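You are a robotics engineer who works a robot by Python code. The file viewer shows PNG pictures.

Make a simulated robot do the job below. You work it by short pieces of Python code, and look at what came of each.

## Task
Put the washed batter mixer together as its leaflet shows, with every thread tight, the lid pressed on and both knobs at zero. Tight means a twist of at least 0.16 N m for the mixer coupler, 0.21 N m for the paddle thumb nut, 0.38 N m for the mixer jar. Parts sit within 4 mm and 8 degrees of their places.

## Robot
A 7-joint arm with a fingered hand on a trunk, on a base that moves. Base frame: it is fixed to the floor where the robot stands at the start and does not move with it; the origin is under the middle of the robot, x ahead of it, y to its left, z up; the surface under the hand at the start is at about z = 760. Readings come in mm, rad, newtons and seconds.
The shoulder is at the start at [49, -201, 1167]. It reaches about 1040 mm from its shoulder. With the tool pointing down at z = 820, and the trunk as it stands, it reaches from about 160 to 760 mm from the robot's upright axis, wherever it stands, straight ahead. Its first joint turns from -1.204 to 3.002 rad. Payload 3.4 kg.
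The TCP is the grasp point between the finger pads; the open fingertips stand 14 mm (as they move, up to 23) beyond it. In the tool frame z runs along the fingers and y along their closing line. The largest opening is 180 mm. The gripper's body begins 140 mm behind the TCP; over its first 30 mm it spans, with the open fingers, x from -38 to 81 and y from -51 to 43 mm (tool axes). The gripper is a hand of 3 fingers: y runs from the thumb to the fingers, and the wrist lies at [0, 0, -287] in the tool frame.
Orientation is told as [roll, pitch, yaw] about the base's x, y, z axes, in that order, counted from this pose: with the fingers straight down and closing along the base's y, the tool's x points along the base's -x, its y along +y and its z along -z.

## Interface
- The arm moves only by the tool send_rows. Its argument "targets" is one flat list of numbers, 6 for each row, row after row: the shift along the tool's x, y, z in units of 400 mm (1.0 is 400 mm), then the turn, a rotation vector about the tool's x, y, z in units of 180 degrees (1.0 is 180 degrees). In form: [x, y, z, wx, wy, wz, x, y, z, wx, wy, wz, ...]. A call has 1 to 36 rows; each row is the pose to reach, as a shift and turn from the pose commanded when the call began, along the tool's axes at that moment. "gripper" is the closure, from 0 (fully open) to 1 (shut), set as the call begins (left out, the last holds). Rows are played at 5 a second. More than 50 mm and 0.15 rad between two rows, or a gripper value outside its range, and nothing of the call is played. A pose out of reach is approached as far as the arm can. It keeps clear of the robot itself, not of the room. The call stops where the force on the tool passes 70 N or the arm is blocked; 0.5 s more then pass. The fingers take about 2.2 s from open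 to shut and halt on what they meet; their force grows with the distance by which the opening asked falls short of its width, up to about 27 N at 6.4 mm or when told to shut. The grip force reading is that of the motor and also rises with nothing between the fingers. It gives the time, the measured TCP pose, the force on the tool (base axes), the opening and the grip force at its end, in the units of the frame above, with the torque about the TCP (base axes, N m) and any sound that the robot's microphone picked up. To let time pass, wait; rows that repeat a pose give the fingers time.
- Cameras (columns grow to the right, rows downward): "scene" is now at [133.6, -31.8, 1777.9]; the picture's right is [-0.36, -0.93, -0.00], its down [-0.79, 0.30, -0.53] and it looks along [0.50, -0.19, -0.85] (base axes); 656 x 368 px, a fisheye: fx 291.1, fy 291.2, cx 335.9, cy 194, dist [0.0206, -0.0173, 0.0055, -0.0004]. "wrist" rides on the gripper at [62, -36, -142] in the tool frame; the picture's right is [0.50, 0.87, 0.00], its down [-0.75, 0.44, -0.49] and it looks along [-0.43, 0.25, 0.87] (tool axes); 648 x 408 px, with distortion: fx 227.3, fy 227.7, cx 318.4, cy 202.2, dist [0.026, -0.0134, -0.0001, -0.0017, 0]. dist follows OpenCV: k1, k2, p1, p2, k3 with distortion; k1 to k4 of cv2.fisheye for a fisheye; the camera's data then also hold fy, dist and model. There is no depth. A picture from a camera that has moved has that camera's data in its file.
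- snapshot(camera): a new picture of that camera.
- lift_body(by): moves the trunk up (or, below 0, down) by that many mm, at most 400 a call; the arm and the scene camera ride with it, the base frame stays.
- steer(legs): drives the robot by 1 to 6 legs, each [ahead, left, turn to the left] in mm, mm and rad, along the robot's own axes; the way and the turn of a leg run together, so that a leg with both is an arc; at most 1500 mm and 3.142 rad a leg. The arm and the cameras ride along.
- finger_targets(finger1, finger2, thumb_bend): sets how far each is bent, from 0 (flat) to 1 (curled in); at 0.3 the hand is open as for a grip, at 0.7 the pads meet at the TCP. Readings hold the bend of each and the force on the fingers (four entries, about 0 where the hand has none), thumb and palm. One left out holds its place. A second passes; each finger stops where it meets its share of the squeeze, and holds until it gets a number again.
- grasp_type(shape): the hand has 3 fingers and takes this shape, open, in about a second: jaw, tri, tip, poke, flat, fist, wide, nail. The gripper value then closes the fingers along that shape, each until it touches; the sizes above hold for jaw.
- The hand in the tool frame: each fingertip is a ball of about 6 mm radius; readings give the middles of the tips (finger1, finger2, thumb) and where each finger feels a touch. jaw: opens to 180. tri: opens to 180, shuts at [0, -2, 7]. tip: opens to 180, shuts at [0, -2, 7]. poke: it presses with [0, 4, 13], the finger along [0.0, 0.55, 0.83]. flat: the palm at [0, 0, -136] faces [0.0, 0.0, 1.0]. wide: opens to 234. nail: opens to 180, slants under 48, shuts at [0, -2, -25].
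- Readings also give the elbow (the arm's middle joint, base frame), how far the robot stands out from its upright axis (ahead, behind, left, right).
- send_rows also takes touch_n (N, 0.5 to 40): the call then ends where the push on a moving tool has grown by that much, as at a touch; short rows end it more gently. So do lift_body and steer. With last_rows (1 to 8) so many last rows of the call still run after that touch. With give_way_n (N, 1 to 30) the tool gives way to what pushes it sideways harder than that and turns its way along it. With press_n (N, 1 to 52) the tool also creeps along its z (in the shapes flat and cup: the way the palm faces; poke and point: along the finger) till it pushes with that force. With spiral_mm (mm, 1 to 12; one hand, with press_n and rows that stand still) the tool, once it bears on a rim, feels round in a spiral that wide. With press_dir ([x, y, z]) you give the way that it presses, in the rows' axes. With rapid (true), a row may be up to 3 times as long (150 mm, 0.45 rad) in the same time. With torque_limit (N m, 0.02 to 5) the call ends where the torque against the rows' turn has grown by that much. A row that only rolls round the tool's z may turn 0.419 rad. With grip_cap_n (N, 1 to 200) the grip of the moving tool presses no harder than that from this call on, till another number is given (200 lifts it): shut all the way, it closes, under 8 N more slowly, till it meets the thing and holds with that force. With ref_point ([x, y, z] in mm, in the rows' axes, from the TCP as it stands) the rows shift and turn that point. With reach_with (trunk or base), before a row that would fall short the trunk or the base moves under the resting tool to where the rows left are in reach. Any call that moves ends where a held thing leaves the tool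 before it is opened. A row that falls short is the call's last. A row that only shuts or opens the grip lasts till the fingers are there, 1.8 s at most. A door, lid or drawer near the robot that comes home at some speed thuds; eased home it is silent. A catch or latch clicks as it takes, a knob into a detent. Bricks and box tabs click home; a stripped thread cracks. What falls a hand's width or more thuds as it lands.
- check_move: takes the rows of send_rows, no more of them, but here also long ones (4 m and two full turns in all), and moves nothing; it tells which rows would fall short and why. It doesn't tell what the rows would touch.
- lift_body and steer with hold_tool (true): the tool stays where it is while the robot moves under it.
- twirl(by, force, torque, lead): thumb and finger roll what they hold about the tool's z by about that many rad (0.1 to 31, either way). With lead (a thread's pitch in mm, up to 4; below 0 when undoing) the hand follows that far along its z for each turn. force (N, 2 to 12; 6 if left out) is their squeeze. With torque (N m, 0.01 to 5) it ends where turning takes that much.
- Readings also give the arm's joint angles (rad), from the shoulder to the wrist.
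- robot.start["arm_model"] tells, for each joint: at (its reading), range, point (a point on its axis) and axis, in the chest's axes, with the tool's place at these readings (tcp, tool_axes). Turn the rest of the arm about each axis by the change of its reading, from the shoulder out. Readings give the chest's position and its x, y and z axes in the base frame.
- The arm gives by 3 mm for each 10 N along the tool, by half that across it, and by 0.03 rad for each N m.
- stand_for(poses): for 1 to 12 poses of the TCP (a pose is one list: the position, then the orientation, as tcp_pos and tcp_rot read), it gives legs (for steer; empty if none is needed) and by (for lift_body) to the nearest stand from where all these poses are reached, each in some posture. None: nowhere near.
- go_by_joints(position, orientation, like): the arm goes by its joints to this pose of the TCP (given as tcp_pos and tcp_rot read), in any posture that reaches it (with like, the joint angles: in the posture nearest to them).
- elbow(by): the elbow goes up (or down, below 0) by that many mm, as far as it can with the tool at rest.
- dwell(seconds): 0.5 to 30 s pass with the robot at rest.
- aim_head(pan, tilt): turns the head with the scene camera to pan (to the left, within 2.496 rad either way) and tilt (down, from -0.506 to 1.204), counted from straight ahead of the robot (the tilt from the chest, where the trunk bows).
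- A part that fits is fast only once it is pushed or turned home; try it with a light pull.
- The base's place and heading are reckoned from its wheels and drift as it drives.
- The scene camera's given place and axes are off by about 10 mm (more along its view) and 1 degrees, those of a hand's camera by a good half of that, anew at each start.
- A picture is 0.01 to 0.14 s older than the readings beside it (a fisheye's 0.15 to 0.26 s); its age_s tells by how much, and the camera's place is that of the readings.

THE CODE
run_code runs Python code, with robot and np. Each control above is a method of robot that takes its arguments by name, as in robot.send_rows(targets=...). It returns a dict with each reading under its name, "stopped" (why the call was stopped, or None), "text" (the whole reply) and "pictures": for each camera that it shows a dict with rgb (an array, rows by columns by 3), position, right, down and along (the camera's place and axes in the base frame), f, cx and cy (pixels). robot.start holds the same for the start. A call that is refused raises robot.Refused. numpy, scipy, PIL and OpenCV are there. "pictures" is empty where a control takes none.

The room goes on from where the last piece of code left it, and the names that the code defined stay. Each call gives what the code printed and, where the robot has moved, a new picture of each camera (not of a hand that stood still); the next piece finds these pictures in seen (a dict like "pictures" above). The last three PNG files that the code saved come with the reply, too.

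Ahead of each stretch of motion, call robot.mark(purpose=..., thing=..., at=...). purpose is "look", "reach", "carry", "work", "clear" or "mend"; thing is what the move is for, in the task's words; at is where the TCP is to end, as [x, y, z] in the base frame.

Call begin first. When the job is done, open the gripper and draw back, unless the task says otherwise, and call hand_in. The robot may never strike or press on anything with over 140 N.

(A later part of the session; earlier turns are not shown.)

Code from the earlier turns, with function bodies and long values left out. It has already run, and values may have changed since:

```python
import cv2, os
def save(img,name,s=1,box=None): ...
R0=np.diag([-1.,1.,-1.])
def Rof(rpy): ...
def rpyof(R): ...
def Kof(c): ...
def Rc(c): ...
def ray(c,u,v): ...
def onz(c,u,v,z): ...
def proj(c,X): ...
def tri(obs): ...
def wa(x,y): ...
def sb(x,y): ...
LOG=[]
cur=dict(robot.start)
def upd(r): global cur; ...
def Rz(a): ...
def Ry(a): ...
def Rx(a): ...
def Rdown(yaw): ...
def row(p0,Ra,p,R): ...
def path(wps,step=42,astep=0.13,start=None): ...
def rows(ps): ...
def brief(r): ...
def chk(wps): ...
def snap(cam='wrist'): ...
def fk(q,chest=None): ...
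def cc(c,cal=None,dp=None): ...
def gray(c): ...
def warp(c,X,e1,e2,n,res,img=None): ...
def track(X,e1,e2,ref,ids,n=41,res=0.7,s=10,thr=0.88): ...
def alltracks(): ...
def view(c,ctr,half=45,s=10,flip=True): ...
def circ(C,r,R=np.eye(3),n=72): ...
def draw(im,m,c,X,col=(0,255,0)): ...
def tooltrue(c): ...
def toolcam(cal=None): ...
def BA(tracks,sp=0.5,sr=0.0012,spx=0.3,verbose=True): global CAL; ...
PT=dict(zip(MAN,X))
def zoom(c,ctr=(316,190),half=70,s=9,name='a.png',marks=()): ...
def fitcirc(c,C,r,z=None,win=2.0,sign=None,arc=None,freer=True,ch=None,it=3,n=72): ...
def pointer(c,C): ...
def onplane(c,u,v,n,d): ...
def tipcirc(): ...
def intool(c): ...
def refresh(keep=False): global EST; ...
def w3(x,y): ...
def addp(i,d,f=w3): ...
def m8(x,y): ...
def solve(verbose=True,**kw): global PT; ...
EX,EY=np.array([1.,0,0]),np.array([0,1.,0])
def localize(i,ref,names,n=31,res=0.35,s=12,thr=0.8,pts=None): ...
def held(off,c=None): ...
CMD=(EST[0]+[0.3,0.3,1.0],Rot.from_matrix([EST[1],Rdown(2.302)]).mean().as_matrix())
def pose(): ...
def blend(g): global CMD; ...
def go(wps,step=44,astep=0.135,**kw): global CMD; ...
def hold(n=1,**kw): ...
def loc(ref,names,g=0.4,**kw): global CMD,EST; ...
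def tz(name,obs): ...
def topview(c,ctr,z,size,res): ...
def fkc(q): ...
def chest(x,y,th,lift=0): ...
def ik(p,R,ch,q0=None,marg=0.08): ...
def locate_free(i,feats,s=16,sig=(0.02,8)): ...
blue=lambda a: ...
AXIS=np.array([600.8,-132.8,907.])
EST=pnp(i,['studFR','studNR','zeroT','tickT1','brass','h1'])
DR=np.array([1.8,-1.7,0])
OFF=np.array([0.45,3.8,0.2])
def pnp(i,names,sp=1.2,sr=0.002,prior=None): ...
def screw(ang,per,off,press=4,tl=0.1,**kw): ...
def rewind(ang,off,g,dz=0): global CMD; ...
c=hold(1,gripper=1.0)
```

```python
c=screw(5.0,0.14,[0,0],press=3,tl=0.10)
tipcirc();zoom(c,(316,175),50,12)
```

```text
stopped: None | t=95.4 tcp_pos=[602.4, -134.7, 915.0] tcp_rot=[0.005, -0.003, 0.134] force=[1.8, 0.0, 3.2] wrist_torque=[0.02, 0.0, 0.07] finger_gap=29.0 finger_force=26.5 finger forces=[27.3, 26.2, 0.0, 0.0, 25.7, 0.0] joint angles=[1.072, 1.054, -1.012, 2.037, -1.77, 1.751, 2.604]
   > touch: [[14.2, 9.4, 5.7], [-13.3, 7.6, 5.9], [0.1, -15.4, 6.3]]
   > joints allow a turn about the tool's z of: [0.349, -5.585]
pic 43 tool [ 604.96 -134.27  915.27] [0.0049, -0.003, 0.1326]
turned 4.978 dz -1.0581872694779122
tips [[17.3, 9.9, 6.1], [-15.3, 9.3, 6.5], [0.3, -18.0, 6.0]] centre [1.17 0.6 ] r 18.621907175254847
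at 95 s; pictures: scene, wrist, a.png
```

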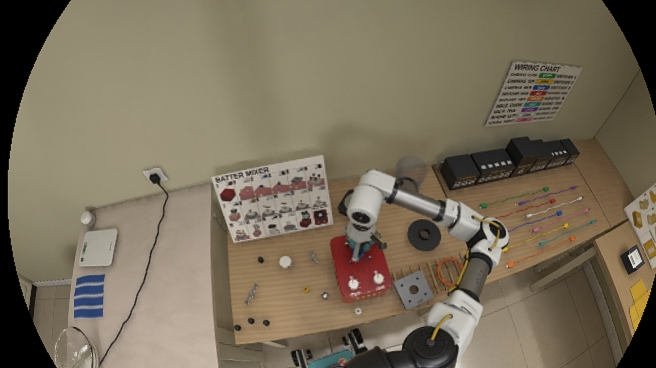

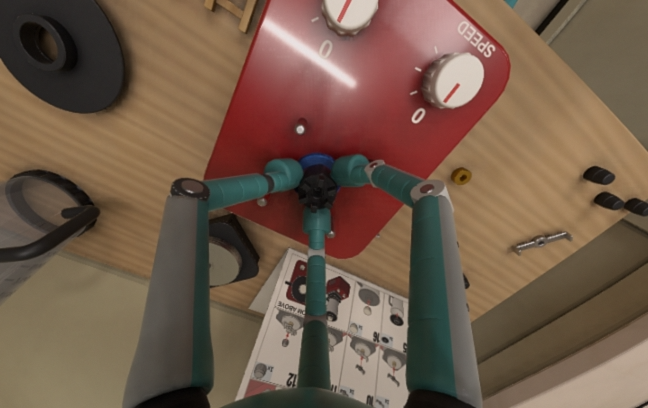

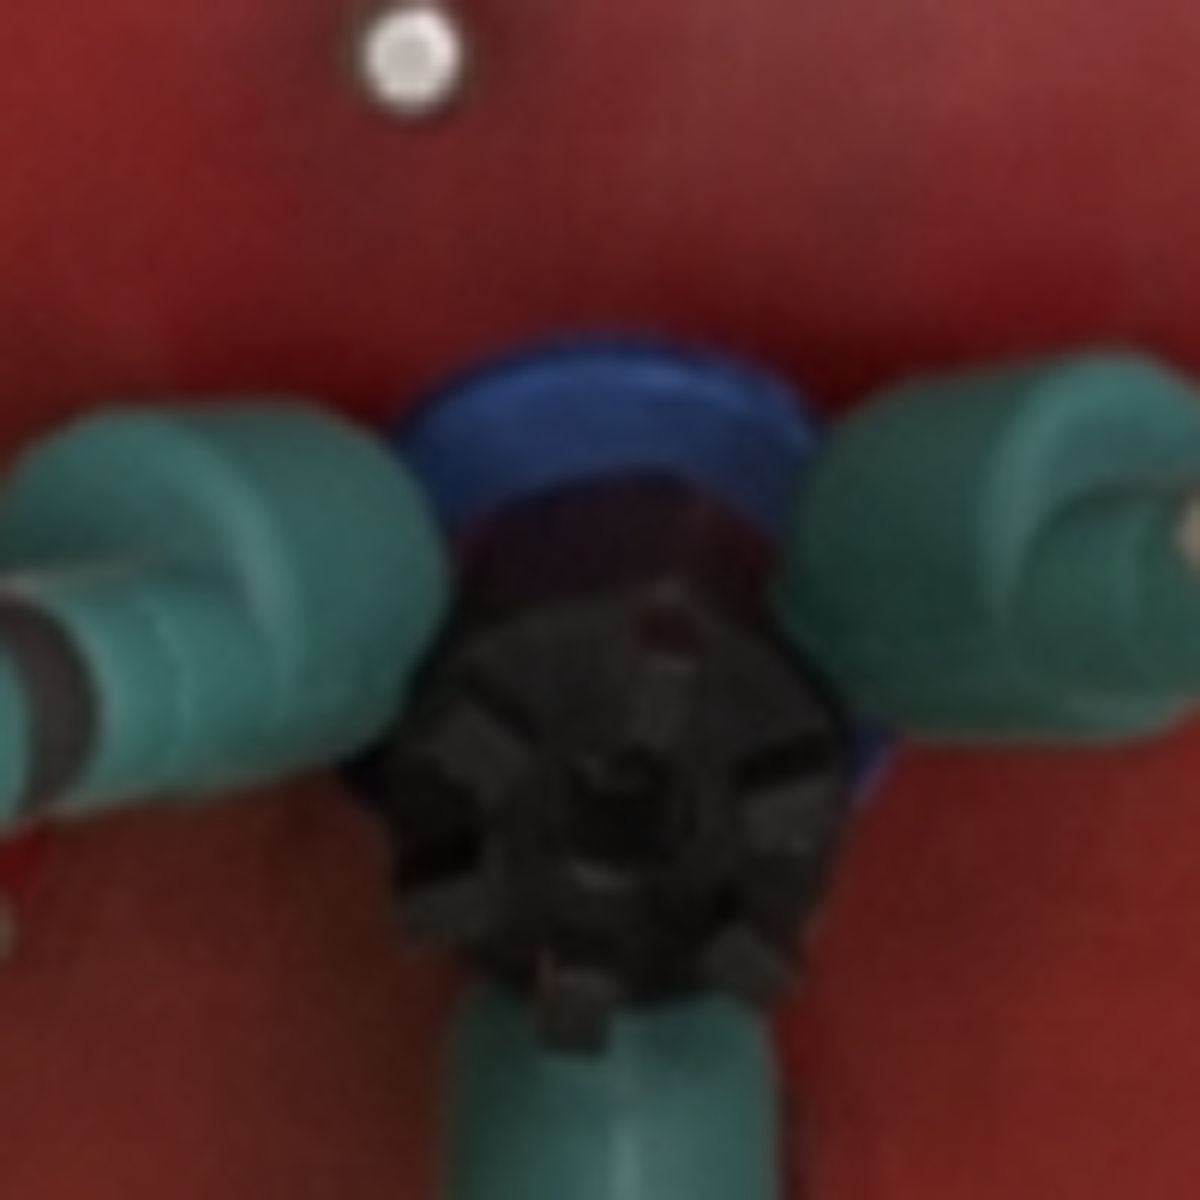

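```python
c=screw(0.33,0.055,[-0.5,0.3],press=3,tl=0.14);print(cur['elbow'])
```

```text
stopped: None | t=97.1 tcp_pos=[602.0, -134.9, 914.9] tcp_rot=[0.002, -0.001, -0.195] force=[1.7, -1.1, 4.5] wrist_torque=[0.0, 0.0, 0.06] finger_gap=29.0 finger_force=27.3 finger forces=[26.5, 26.9, 0.1, 0.0, 26.1, 0.0] joint angles=[1.054, 1.047, -0.99, 2.037, -1.777, 1.765, 2.93]
   > touch: [[13.7, 8.7, 6.7], [-12.4, 8.0, 6.0], [0.4, -15.2, 5.8]]
   > joints allow a turn about the tool's z of: [0.0, -5.934]
pic 44 tool [ 601.46 -134.43  914.43] [0.0019, 0.0006, -0.1922]
turned 0.32600000000000007 dz -0.46866438067172567
[494.1, -465.5, 1141.3]
at 97 s; pictures: scene, wrist
```

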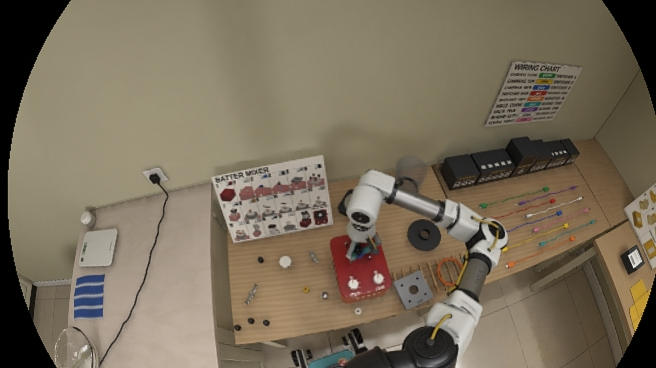

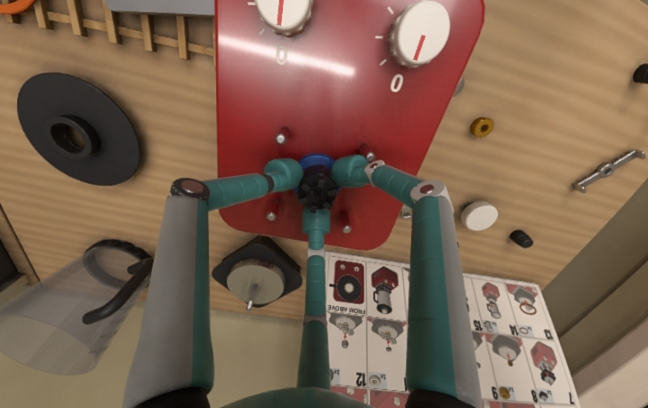

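```python
c=rewind(5.24,[-0.5,0.3],0.79,dz=1.8)
c=hold(1,gripper=1.0);tipcirc()
c=screw(5.0,0.14,[0,0],press=3,tl=0.10)
tipcirc();zoom(c,(316,175),50,12)
```

```text
stopped: None | t=98.9 tcp_pos=[602.3, -134.5, 914.7] tcp_rot=[0.002, 0.001, -0.195] force=[-1.0, -0.5, 0.6] wrist_torque=[-0.03, -0.02, -0.01] finger_gap=38.8 finger_force=0.1 finger forces=[0.0, 0.0, 0.0, 0.0, 0.0, 0.0] joint angles=[1.054, 1.047, -0.99, 2.035, -1.777, 1.765, 2.93]
   > mean force: [-0.02, -0.28, 0.81]
   > joints allow a turn about the tool's z of: [0.0, -5.934]
pic 45 tool [ 601.68 -134.03  914.26] [0.0024, 0.002, -0.1925]
stopped: None | t=102.4 tcp_pos=[602.2, -133.7, 914.8] tcp_rot=[0.003, 0.0, -1.233] force=[-0.8, 0.2, -0.6] wrist_torque=[0.0, 0.0, 0.01] finger_gap=37.7 finger_force=0.1 finger forces=[0.1, 0.0, 0.0, 0.1, 0.1, 0.0] joint angles=[1.225, 1.084, -1.204, 2.037, -1.723, 1.67, -2.288]
   > joints allow a turn about the tool's z of: [5.236, -0.698]
pic 46 tool [ 600.56 -133.03  914.6 ] [0.0032, 0.0019, -1.2332]
stopped: None | t=103.9 tcp_pos=[601.9, -133.9, 914.3] tcp_rot=[0.001, 0.001, -1.238] force=[-0.9, 1.5, 0.9] wrist_torque=[0.03, -0.04, -0.03] finger_gap=28.5 finger_force=18.8 finger forces=[16.7, 17.3, 0.0, 0.0, 18.3, 0.2] joint angles=[1.223, 1.084, -1.204, 2.039, -1.724, 1.67, -2.285]
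   > mean force: [-0.4, 0.01, -0.06]
   > touch: [[13.0, 7.5, 7.5], [-13.7, 7.9, 7.7], [-1.6, -15.4, 6.0]]
   > joints allow a turn about the tool's z of: [5.236, -0.698]
pic 47 tool [ 601.42 -133.41  913.49] [0.0019, 0.0028, -1.2357]
tips [[16.1, 9.5, 7.2], [-16.9, 10.4, 7.3], [0.2, -19.3, 5.7]] centre [-0.67 -0.03] r 19.29029752632676
stopped: None | t=111.6 tcp_pos=[601.2, -134.7, 913.5] tcp_rot=[0.004, 0.0, 0.05] force=[-1.4, -0.4, 3.2] wrist_torque=[-0.01, -0.05, 0.07] finger_gap=29.1 finger_force=27.2 finger forces=[25.1, 26.8, 0.0, 0.0, 28.0, 0.0] joint angles=[0.976, 1.023, -0.895, 2.039, -1.81, 1.808, 2.677]
   > touch: [[13.0, 9.0, 5.6], [-14.5, 8.0, 7.2], [0.1, -16.3, 6.1]]
   > joints allow a turn about the tool's z of: [0.349, -5.585]
pic 48 tool [ 602.21 -134.48  910.79] [0.0036, -0.001, 0.0508]
turned 4.962 dz -1.7521444205092394
tips [[15.7, 10.1, 6.3], [-16.6, 8.9, 7.4], [0.2, -19.3, 5.7]] centre [-0.08 -0.36] r 18.937477107424588
at 112 s; pictures: scene, wrist, a.png
```

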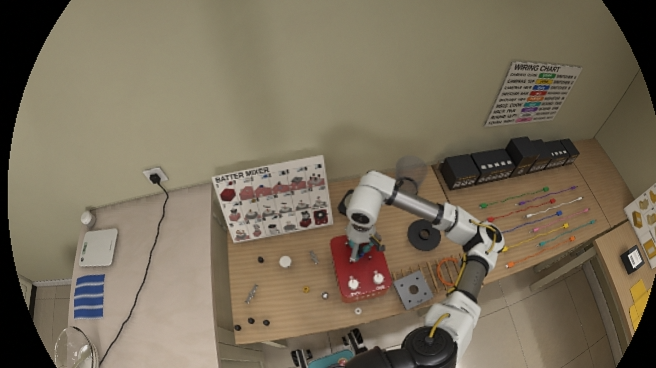

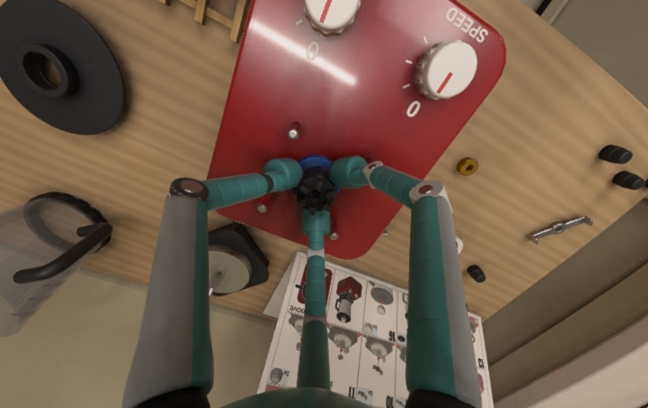

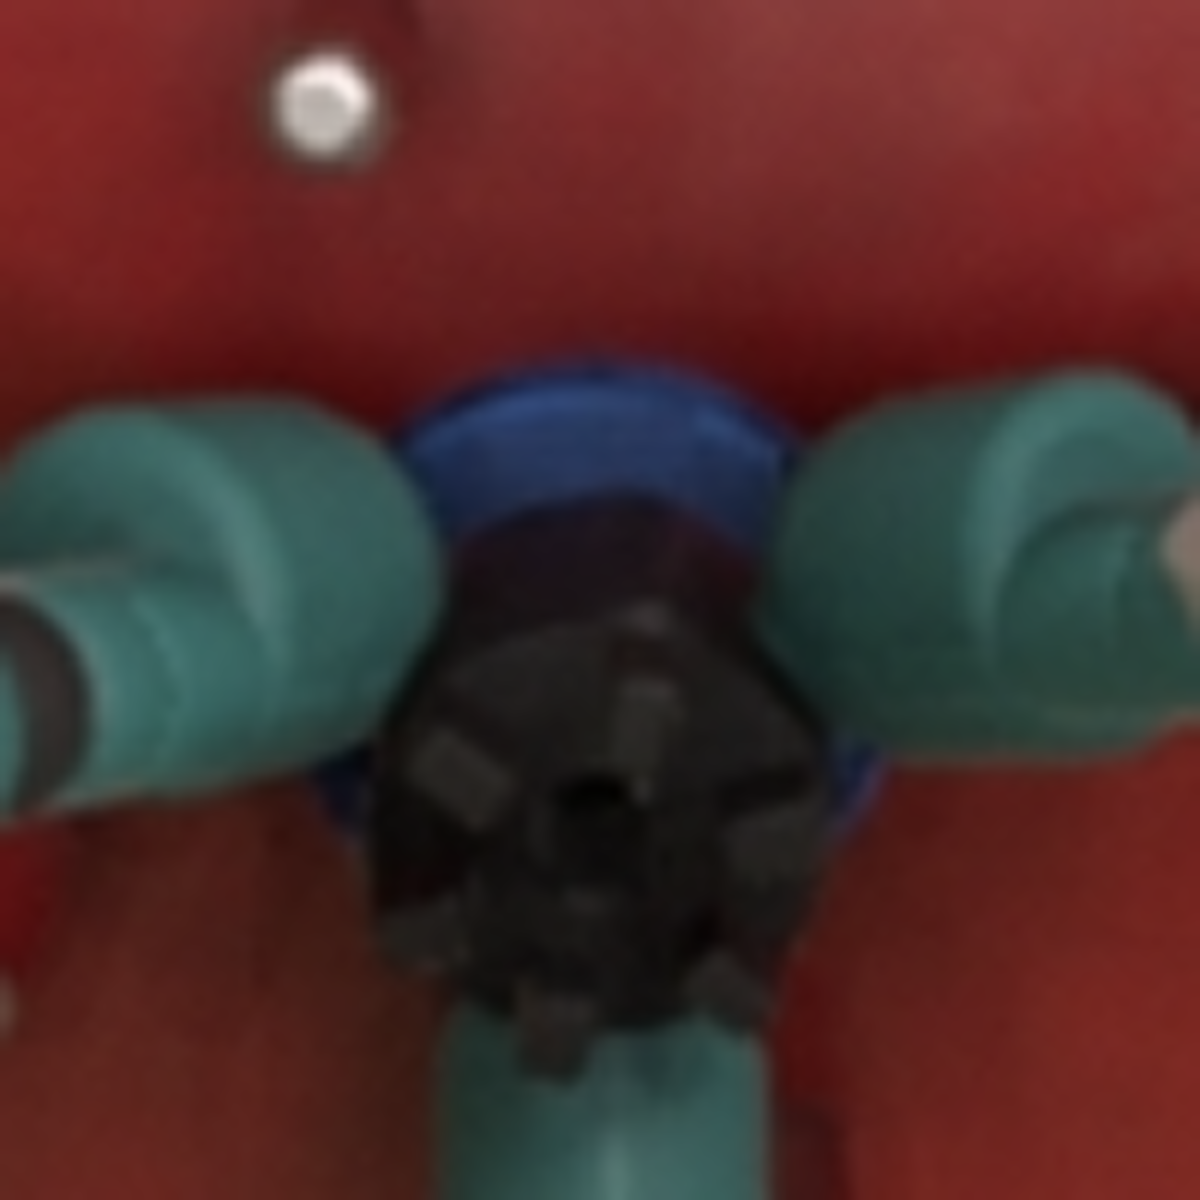

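```python
PT['kS']=np.array([486.1+6*.99,-104.6+6*.13,904.8]);PT['kT']=np.array([497+6*.99,-188+6*.13,904.8])
LOG[39]['dp']=np.r_[0,0,0,-DR]
addp(39,{'studNR':(289,135),'studFR':(271.6,212.5),'studFL':(343.5,230.5),'zeroS':(403.5,94)},lambda x,y:(x,y))
_,_,inv=view(LOG[39],(316,175),50,12);addp(39,{'studNR':(270,143),'studFR':(64,1052)},lambda x,y:inv((x,y)))
pnp(39,['studNR','studFR','studFL','zeroS'])
def top_z(i):
    t0=intool(LOG[39]);t=intool(LOG[i]);X0=np.array([0.3,3.2,3.])
    T,_=warp(t0,X0,EX,EY,61,0.4);I,_=warp(t,X0,EX,EY,101,0.4)
    M=cv2.matchTemplate(cv2.GaussianBlur(I,(0,0),1),cv2.GaussianBlur(T,(0,0),1),cv2.TM_CCOEFF_NORMED);y,x=np.unravel_index(M.argmax(),M.shape)
    dx=.5*(M[y,x-1]-M[y,x+1])/(M[y,x-1]-2*M[y,x]+M[y,x+1]);dy=.5*(M[y-1,x]-M[y+1,x])/(M[y-1,x]-2*M[y,x]+M[y+1,x])
    uv=proj(t,X0+np.array([x+dx-20,y+dy-20,0])*0.4)[0];k=cc(LOG[i]);d=ray(k,*uv);o=k['position']
    s=((AXIS-o)[:2]@d[:2])/(d[:2]@d[:2]);return o+s*d,round(float(M.max()),2)
for i in (39,40,43,44,45,48):
    if i!=39: localize(i,39,['studNR','studFR','studFL','zeroS','zeroT','kS','kT'],n=35,res=0.35,s=16)
    print(i,tooltrue(LOG[i])[0],top_z(i))
```

```text
pnp [-0.02  0.03  0.04] [-0.38 -0.18  1.26] {'studNR': [0.0, 0.6], 'studFR': [-0.5, 0.1], 'studFL': [0.1, -0.4], 'zeroS': [0.1, -0.1]}
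39 [ 600.2  -136.01  919.03] (array([ 600.83, -132.86,  922.06]), 1.0)
localized on ['studNR', 'studFR', 'studFL', 'zeroS', 'zeroT', 'kS'] dp [-0.    0.   -0.02] [-0.9   0.23  1.06] res 0.49644217176538064
40 [ 600.41 -136.67  916.86] (array([ 600.82, -132.84,  922.31]), 0.94)
localized on ['studNR', 'studFR', 'studFL', 'zeroS', 'kS'] dp [0.01 0.   0.04] [-3.49  0.34  0.21] res 0.5599093837705027
43 [ 601.47 -133.94  915.47] (array([ 600.83, -132.84,  921.  ]), 0.85)
localized on ['studNR', 'studFR', 'studFL', 'zeroS', 'zeroT', 'kS'] dp [0.   0.01 0.04] [-0.34  0.59  0.73] res 0.5682367863522018
44 [ 601.12 -133.83  915.16] (array([ 600.8 , -132.79,  921.31]), 0.91)
localized on ['studNR', 'studFR', 'studFL', 'zeroS', 'zeroT', 'kS'] dp [0.   0.01 0.03] [-0.38  0.65  0.94] res 0.3040330437515877
45 [ 601.3  -133.38  915.2 ] (array([ 600.75, -132.64,  921.35]), 0.86)
localized on ['studNR', 'studFR', 'studFL', 'zeroS', 'zeroT', 'kS'] dp [-0.    0.01  0.  ] [-2.51  0.93  2.41] res 3.767269624555837
48 [ 599.7  -133.55  913.2 ] (array([ 600.83, -132.86,  919.9 ]), 0.92)
at 112 s; pictures: none, as the robot has not moved
```

```python
r=upd(robot.twirl(by=22,force=9,torque=0.21,lead=1.25));print(r['text'])
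c=refresh();blend(1);zoom(c,(316,175),50,12)
i=len(LOG)-1;localize(i,39,['studNR','studFR','studFL','zeroS','kS'],n=35,res=0.35,s=16);print(top_z(i))
```

```text
t: 144.9
tcp_pos: [603.2, -135.5, 910.6]
tcp_rot: [0.003, -0.008, 2.719]
force: [0.2, 0.1, 0.1]
mean force: [0.16, -0.26, 0.22]
wrist_torque: [0.0, 0.02, 0.01]
finger_gap: 39.3
finger_force: 0.0
shape: tip
bend: [0.61, 0.61, 0.61]
finger forces: [0.0, 0.0, 0.0, 0.1, 0.0, 0.1]
fingertips: [[21.1, 13.4, 8.0], [-22.6, 13.2, 7.4], [0.4, -26.4, 6.2]]
joint angles: [1.025, 1.03, -0.962, 2.025, -1.789, 1.784, 0.012]
elbow: [494.0, -460.9, 1133.9]
trunk travel left (down, up): [-347.0, 195.0]
robot x, y, heading: [134.4, -27.9, 0.279]
stands out: [527.0, 278.0, 258.0, 606.0]
chest position: [150.2, -29.3, 1240.7]
chest axes: [[0.9608, 0.2742, -0.0404], [-0.2742, 0.9616, 0.0049], [0.0402, 0.0064, 0.9992]]
head pan, tilt: [-0.365, 1.005]
fingers rolled: 4.224
strokes: 4
stopped: the twist at the wrist rose to the torque asked for
pic 49 tool [ 603.82 -132.7   910.53] [0.0032, -0.0082, 2.7182]
localized on ['studNR', 'studFR', 'zeroS', 'kS'] dp [ 0.01 -0.01 -0.03] [-3.18  0.51 -0.18] res 1.6547522465594398
(array([ 600.97, -134.63,  922.6 ]), 0.41)
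at 145 s; pictures: scene, wrist, a.png
```

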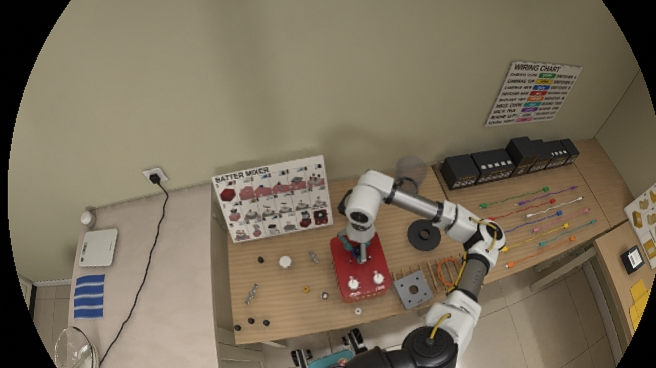

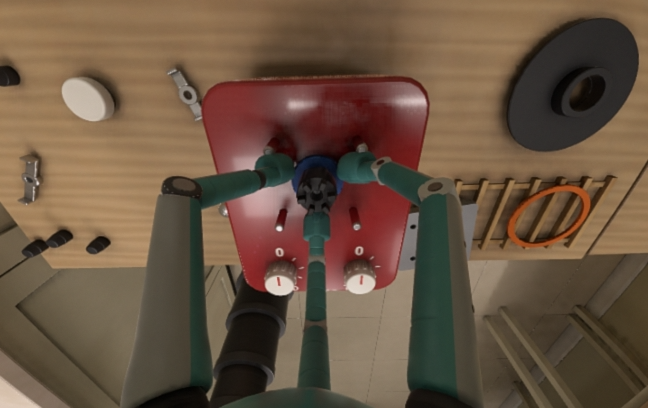

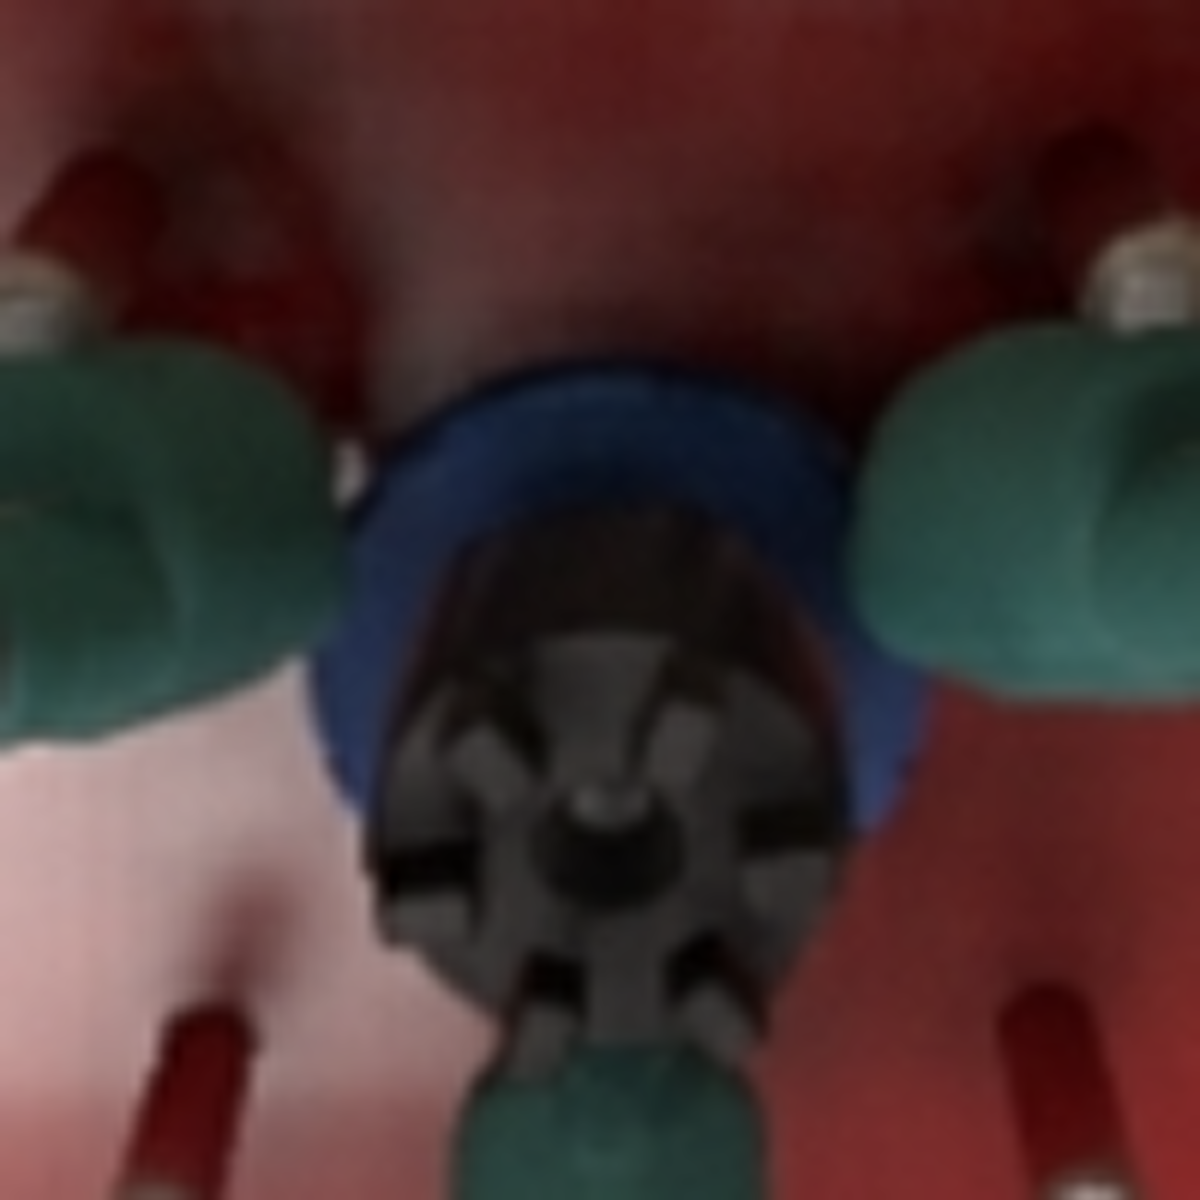

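```python
c=hold(1,gripper=1.0);tipcirc()
c=screw(0.4,0.025,[0,0],press=None,tl=0.2)
zoom(c,(316,175),50,12)
```

```text
stopped: None | t=146.1 tcp_pos=[602.7, -132.4, 909.1] tcp_rot=[0.003, -0.008, 2.719] force=[2.1, 2.8, -0.2] wrist_torque=[-0.04, -0.01, 0.03] finger_gap=28.8 finger_force=26.9 finger forces=[23.9, 24.1, 0.0, 0.1, 27.2, 0.0] joint angles=[1.025, 1.03, -0.962, 2.025, -1.791, 1.782, 0.012]
   > mean force: [0.17, 0.82, 0.23]
   > touch: [[14.8, 8.7, 6.6], [-14.3, 8.5, 6.3], [-0.4, -14.3, 6.0]]
   > joints allow a turn about the tool's z of: [2.967, -2.967]
pic 50 tool [ 603.91 -131.67  909.65] [0.0047, -0.0092, 2.7187]
tips [[16.6, 10.1, 6.1], [-16.7, 10.0, 6.9], [0.3, -16.9, 6.1]] centre [-0.02  1.72] r 18.6192094654117
stopped: stopped in row 6: the torque grew by the amount asked; the commanded pose is now the measured one | t=148.1 tcp_pos=[602.3, -132.0, 909.0] tcp_rot=[0.007, -0.005, 2.602] force=[-0.3, 2.1, 0.0] wrist_torque=[-0.03, -0.03, 0.26] finger_gap=28.9 finger_force=26.4 finger forces=[27.5, 24.5, 0.0, 0.1, 27.7, 0.1] joint angles=[1.018, 1.026, -0.956, 2.025, -1.794, 1.787, 0.127]
   > touch: [[15.3, 7.3, 6.3], [-13.2, 9.6, 6.4], [1.3, -13.7, 6.0]]
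   > joints allow a turn about the tool's z of: [2.967, -3.142]
   > stopped in row 6: the torque grew by the amount asked; the commanded pose is now the measured one
pic 51 tool [ 603.17 -130.56  909.49] [0.0062, -0.009, 2.6048]
turned 0.115 dz -0.12788878926551206
at 148 s; pictures: scene, wrist, a.png
```

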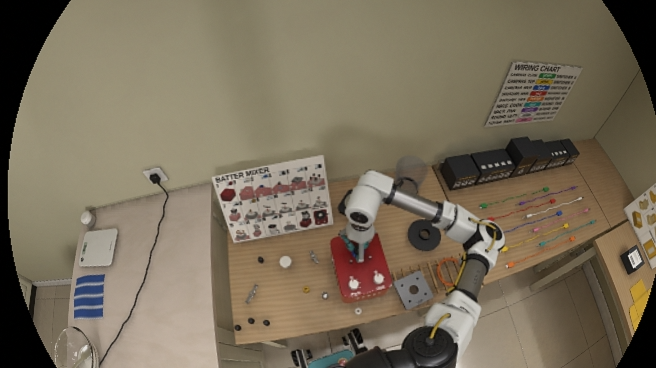

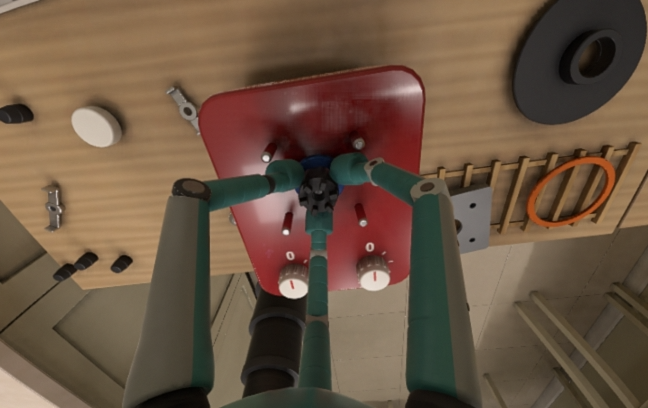

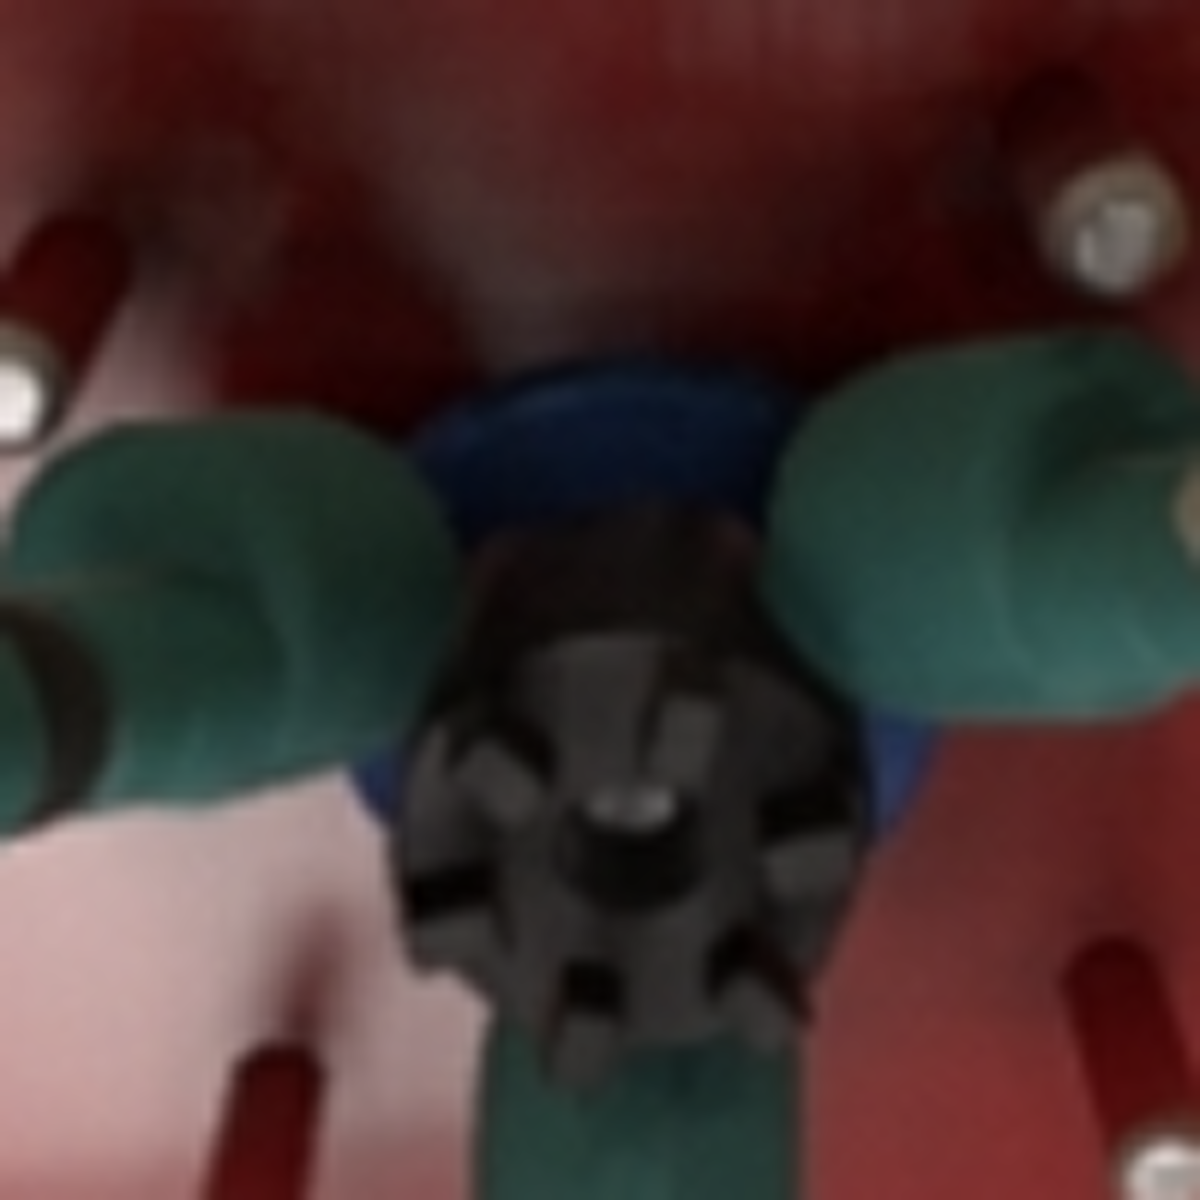

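```python
p,R=pose()
robot.mark(purpose='clear',thing='mixer coupler',at=list(p+[0,0,50]))
c=hold(1,gripper=0.77)
p,R=pose()
c=go([(p+[0,0,45],R,23)])
robot.mark(purpose='reach',thing='grey plate',at=[473,-333,788])
c=go([([560,-260,960],Rdown(1.5)),([490,-335,935],Rdown(0.6)),([473,-333,860],Rdown(0.3))],gripper=0.17)
print(cur['fingertips'],cur['elbow']);save(c['rgb'],'a.png',3)
```

```text
stopped: None | t=149.4 tcp_pos=[602.4, -132.9, 908.8] tcp_rot=[0.008, -0.007, 2.596] force=[0.1, 0.6, 0.2] wrist_torque=[-0.02, 0.03, -0.01] finger_gap=41.2 finger_force=0.0 finger forces=[0.0, 0.0, 0.0, 0.0, 0.1, 0.1] joint angles=[1.018, 1.026, -0.955, 2.025, -1.794, 1.787, 0.134]
   > mean force: [-0.2, 0.89, 0.12]
   > joints allow a turn about the tool's z of: [2.967, -3.142]
pic 52 tool [ 602.79 -132.22  909.88] [0.0061, -0.0073, 2.5943]
stopped: None | t=150.4 tcp_pos=[602.1, -131.7, 954.3] tcp_rot=[0.005, -0.009, 2.595] force=[-0.5, -0.3, -0.1] wrist_torque=[0.02, -0.02, 0.0] finger_gap=40.8 finger_force=0.1 finger forces=[0.0, 0.1, 0.1, 0.0, 0.0, 0.0] joint angles=[1.133, 1.03, -0.983, 2.032, -1.71, 1.836, 0.166]
   > joints allow a turn about the tool's z of: [2.793, -3.142]
pic 53 tool [ 602.13 -131.94  952.76] [0.0067, -0.0066, 2.5972]
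   err [-1.04 -1.38 -1.73]
stopped: None | t=154.8 tcp_pos=[472.0, -335.0, 860.8] tcp_rot=[-0.003, -0.001, 0.296] force=[-0.1, 0.8, 1.1] wrist_torque=[-0.01, -0.03, 0.03] finger_gap=148.8 finger_force=0.1 finger forces=[0.0, 0.0, 0.0, 0.0, 0.0, 0.0] joint angles=[0.843, 1.845, -1.232, 2.334, -1.726, 1.15, 2.112]
   > joints allow a turn about the tool's z of: [0.873, -5.061]
pic 54 tool [ 473.55 -333.3   861.14] [-0.0024, -0.0005, 0.2956]
   err [ 0.55 -0.3   1.14]
[[69.5, 40.0, 7.3], [-70.0, 40.3, 7.4], [-0.1, -80.6, 6.6]] [278.1, -588.5, 1302.2]
at 155 s; pictures: scene, wrist, a.png
```

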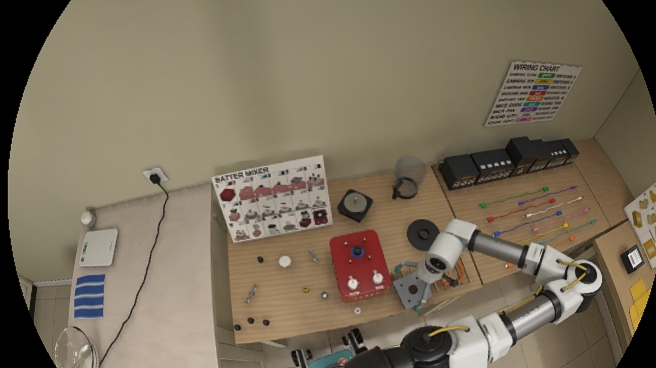

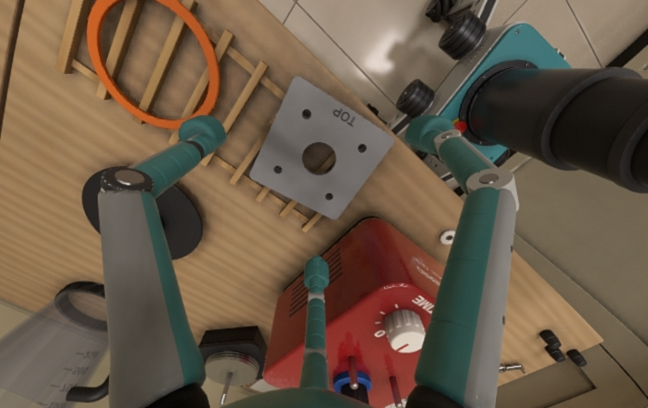

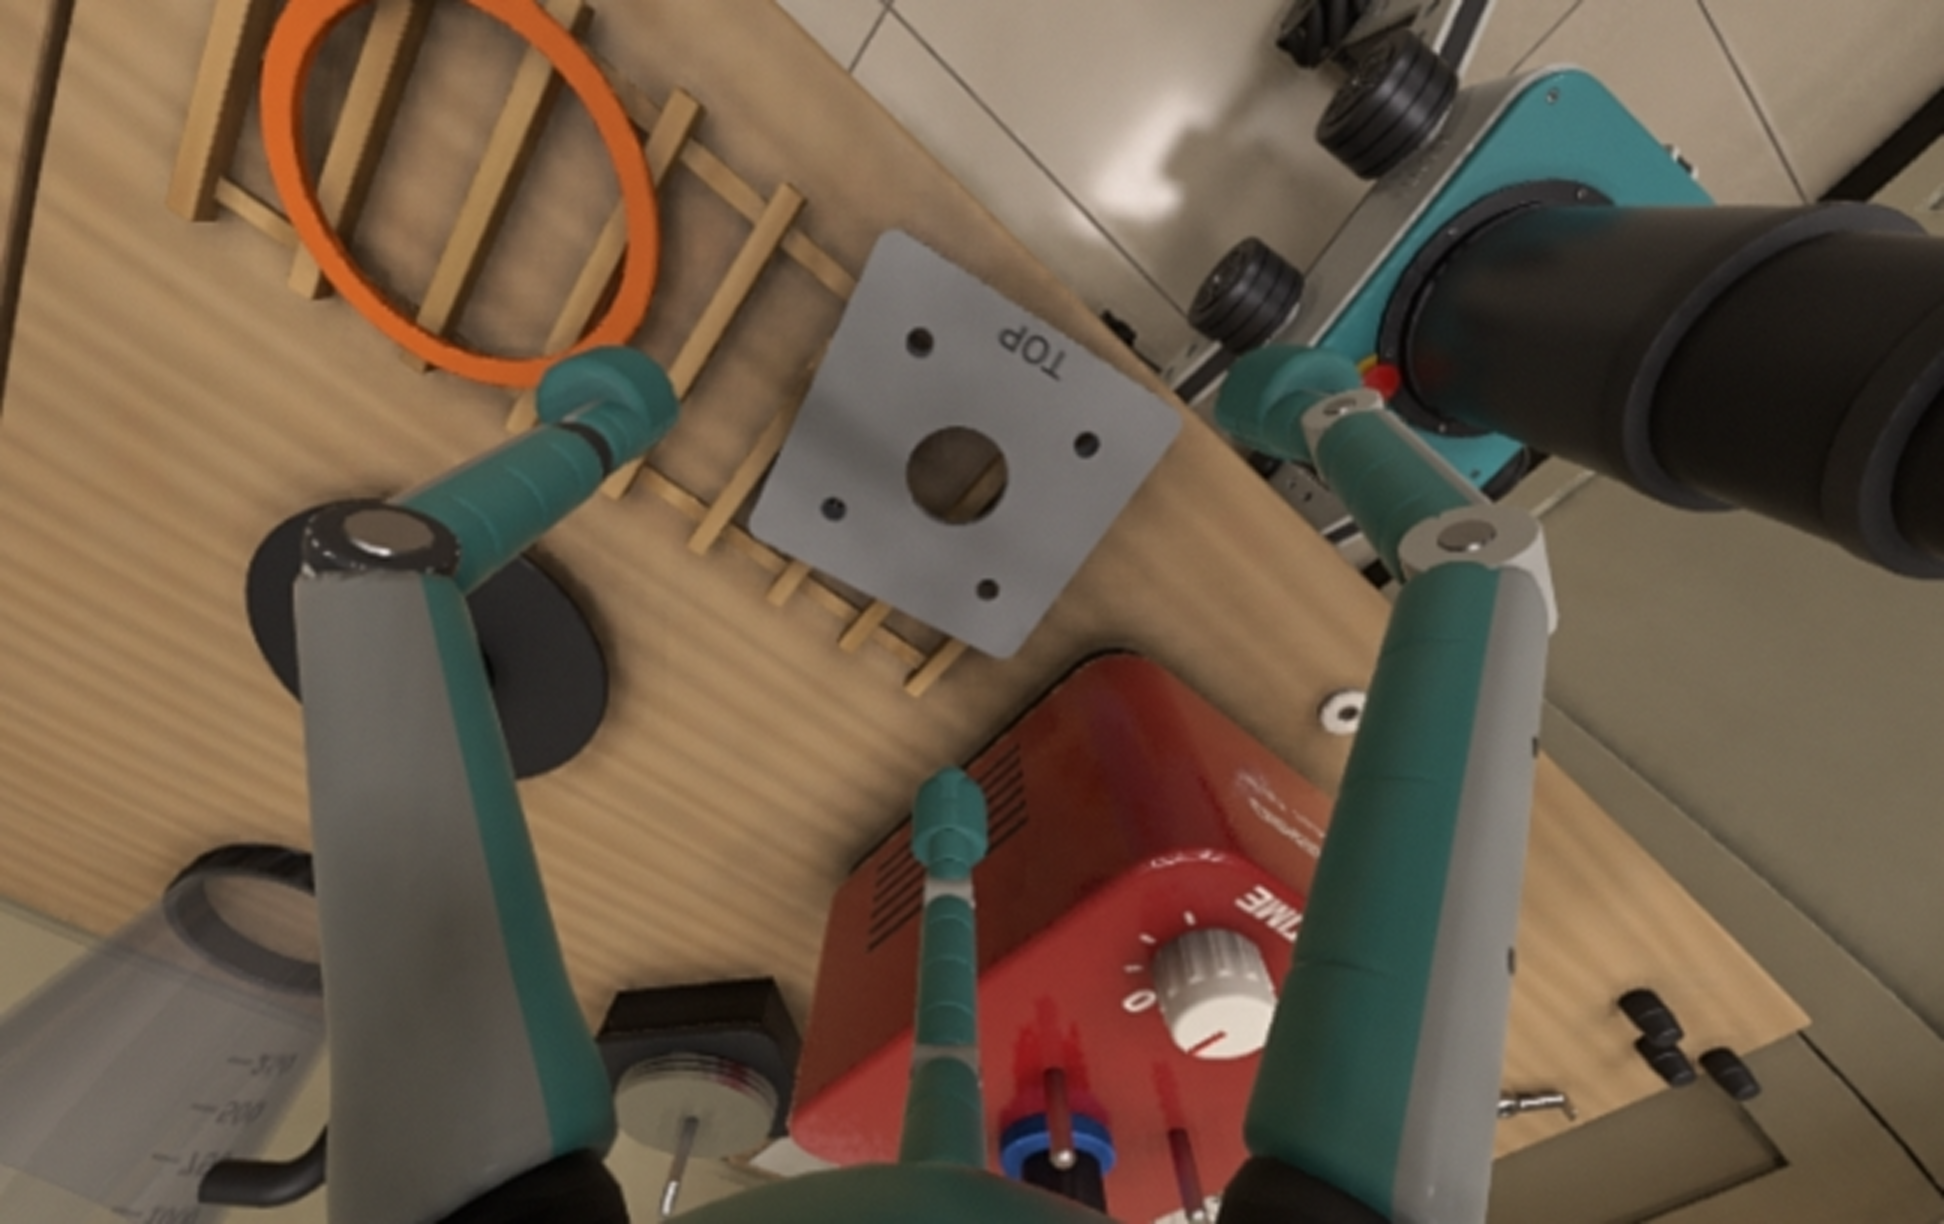

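```python
iP=len(LOG)-1;k=cc(c)
def holes(c,guess,r=4.6,win=2):
    return np.array([fitcirc(c,g,r,sign=1,win=win)[0] for g in guess])
def sq(H):
    m=H.mean(0);a=[(np.arctan2(*(h-m)[1::-1])-np.pi/4)%(np.pi/2) for h in H];a=np.angle(np.mean(np.exp(4j*np.array(a))))/4
    return m,np.degrees(a),[round(float(np.linalg.norm(H[j]-H[j-1])),2) for j in range(len(H))]
zP=785.5
H=holes(c,[onz(k,*w3(*a),zP) for a in [(833,508),(919,342),(1086,444),(987,589)]]);print(H,sq(H),fitcirc(c,H[0],4.6,sign=1,win=2))
print(fitcirc(c,H.mean(0),19,sign=1,win=2))
for nm,a in {'right':(822,375),'near':(1040,320),'left':(1090,552),'far':(880,597)}.items(): print(nm,Rz(-np.radians(sq(H)[1]))@(onz(k,*w3(*a),zP)-H.mean(0)))
zoom(LOG[30],(520,160),60,10,marks=[np.array([H.mean(0)-DR*0+Rz(np.radians(sq(H)[1]))@np.array([sx*56,sy*56,dz]) for sx,sy in [(1,1),(1,-1),(-1,-1),(-1,1),(1,1)]]) for dz in (0,-12)])
print(tri([(cc(LOG[0]),*wa(1627,990)),(k,*w3(846,641))]))
```

```text
[[ 512.59 -354.16  785.5 ]
 [ 449.71 -373.12  785.5 ]
 [ 430.76 -310.07  785.5 ]
 [ 493.6  -291.33  785.5 ]] (array([ 471.66, -332.17,  785.5 ]), np.float64(16.73223099955349), [65.64, 65.68, 65.83, 65.58]) (array([ 512.59, -354.16,  785.5 ]), np.float64(4.383117550046693), np.float64(0.012773955231306276))
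(array([ 471.57, -332.23,  785.5 ]), np.float64(18.071304283838195), np.float64(0.10106393448267748))
right [ -7.77 -55.8    0.  ]
near [-57.98  -2.95   0.  ]
left [-0.29 57.91  0.  ]
far [56.71 -1.6   0.  ]
(array([ 548.17, -316.96,  798.74]), [array([ 1.4, -1.8]), array([-2.7,  2.4])])
at 155 s; pictures: a.png
```

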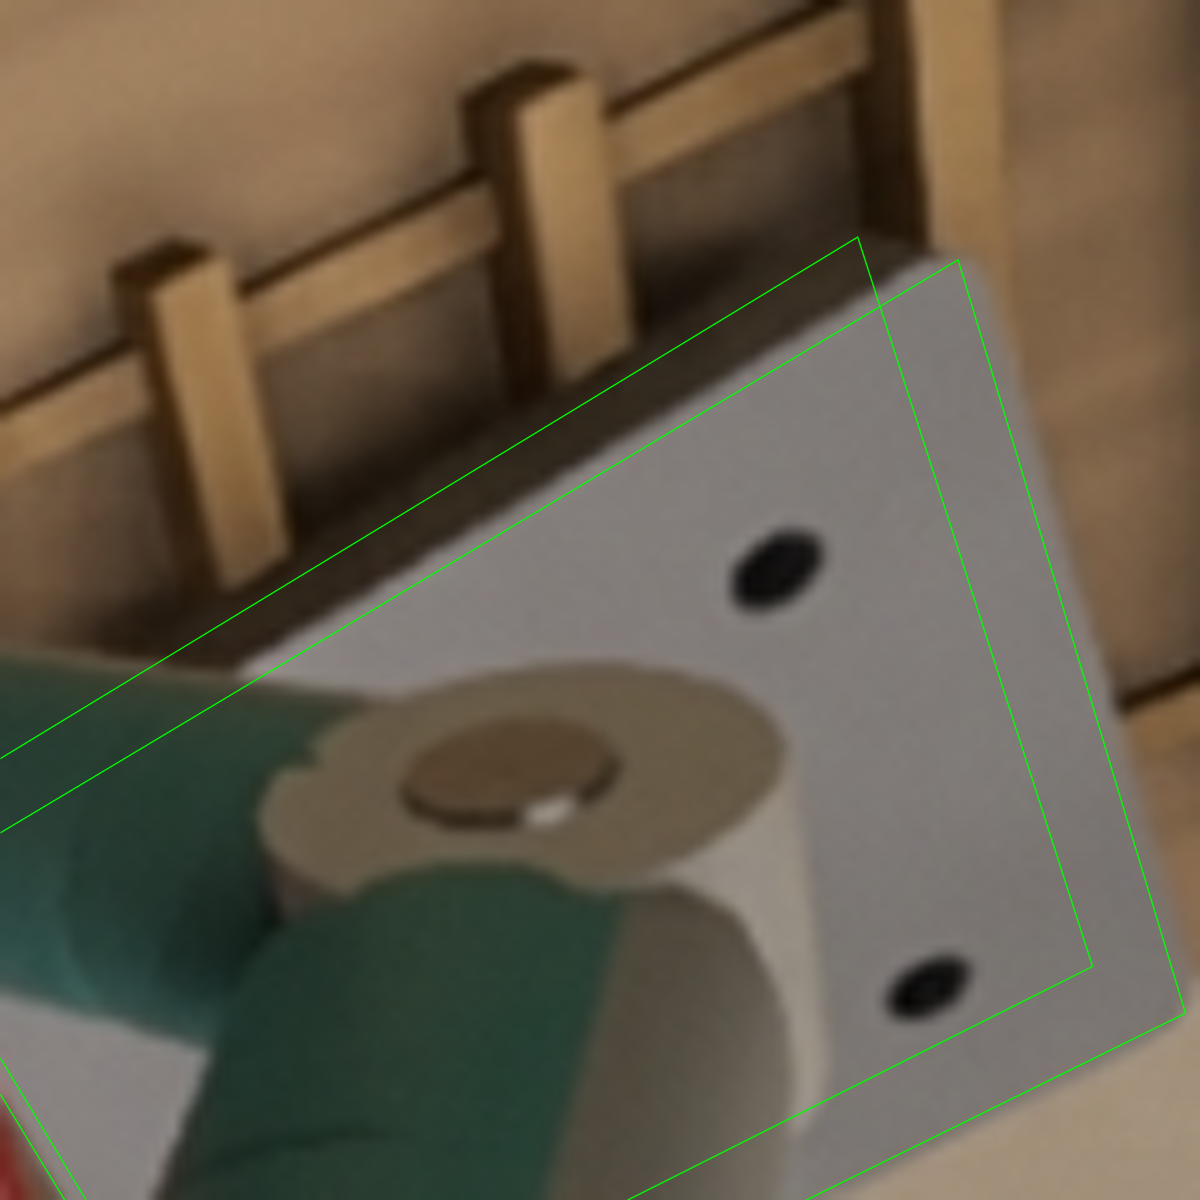

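```python
yawP=np.radians(16.7);ctr=np.array([471.8,-332.0,0])+Rz(yawP)@[0,3,0]
c=go([([ctr[0],ctr[1],812],Rdown(yawP),25),([ctr[0],ctr[1],788.3],Rdown(yawP),12)],gripper=0.16)
zP=784.6;H2=holes(c,np.c_[H[:,:2],[zP]*4],4.4,2.5);print(sq(H2))
assert np.linalg.norm(H2.mean(0)[:2]-H.mean(0)[:2])<3
c=hold(2,gripper=1.0);tipcirc()
zg=EST[0][2];t=intool(c)
HT=holes(t,[Rz(-yawP)@(h-EST[0]) for h in H2],4.4,3);print(HT,sq(HT))
save(c['rgb'],'a.png',3)
```

```text
stopped: None | t=156.1 tcp_pos=[467.2, -328.5, 786.7] tcp_rot=[0.0, 0.0, 0.288] force=[1.4, 0.1, 0.0] wrist_torque=[-0.02, -0.01, -0.02] finger_gap=150.9 finger_force=0.1 finger forces=[0.0, 0.0, 0.1, 0.0, 0.0, 0.0] joint angles=[0.754, 1.721, -1.328, 2.262, -1.901, 1.04, 2.21]
   > joints allow a turn about the tool's z of: [0.698, -5.236]
pic 55 tool [ 469.59 -327.97  787.74] [0.0006, -0.0003, 0.288]
   err [-1.34  1.15 -0.56]
(array([ 471.4 , -330.16,  784.6 ]), np.float64(16.74962028539866), [66.0, 66.16, 66.04, 66.07])
stopped: None | t=158.3 tcp_pos=[467.1, -328.5, 786.6] tcp_rot=[0.002, 0.0, 0.288] force=[-0.2, 0.0, -0.2] wrist_torque=[0.01, -0.01, 0.01] finger_gap=100.7 finger_force=26.5 finger forces=[27.5, 27.9, 0.1, 0.0, 10.3, 0.0] joint angles=[0.752, 1.721, -1.33, 2.262, -1.901, 1.038, 2.208]
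   > mean force: [-0.02, 0.02, -0.02]
   > touch: [[57.8, 28.9, 7.3], [-58.0, 29.1, 7.1], [-0.8, -40.7, 6.2]]
   > joints allow a turn about the tool's z of: [0.698, -5.236]
pic 56 tool [ 469.53 -328.04  787.57] [0.0014, -0.0002, 0.2884]
tips [[61.5, 28.6, 7.7], [-60.7, 28.9, 7.0], [-0.2, -44.8, 5.7]] centre [ 0.37 17.35] r 62.15428812077858
[[ 32.74 -38.31  -2.97]
 [-31.61 -32.41  -2.97]
 [-31.83  28.33  -2.97]
 [ 34.08  27.92  -2.97]] (array([ 0.84, -3.62, -2.97]), np.float64(-1.6713503754973258), [66.25, 64.61, 60.74, 65.92])
at 158 s; pictures: scene, wrist, a.png
```

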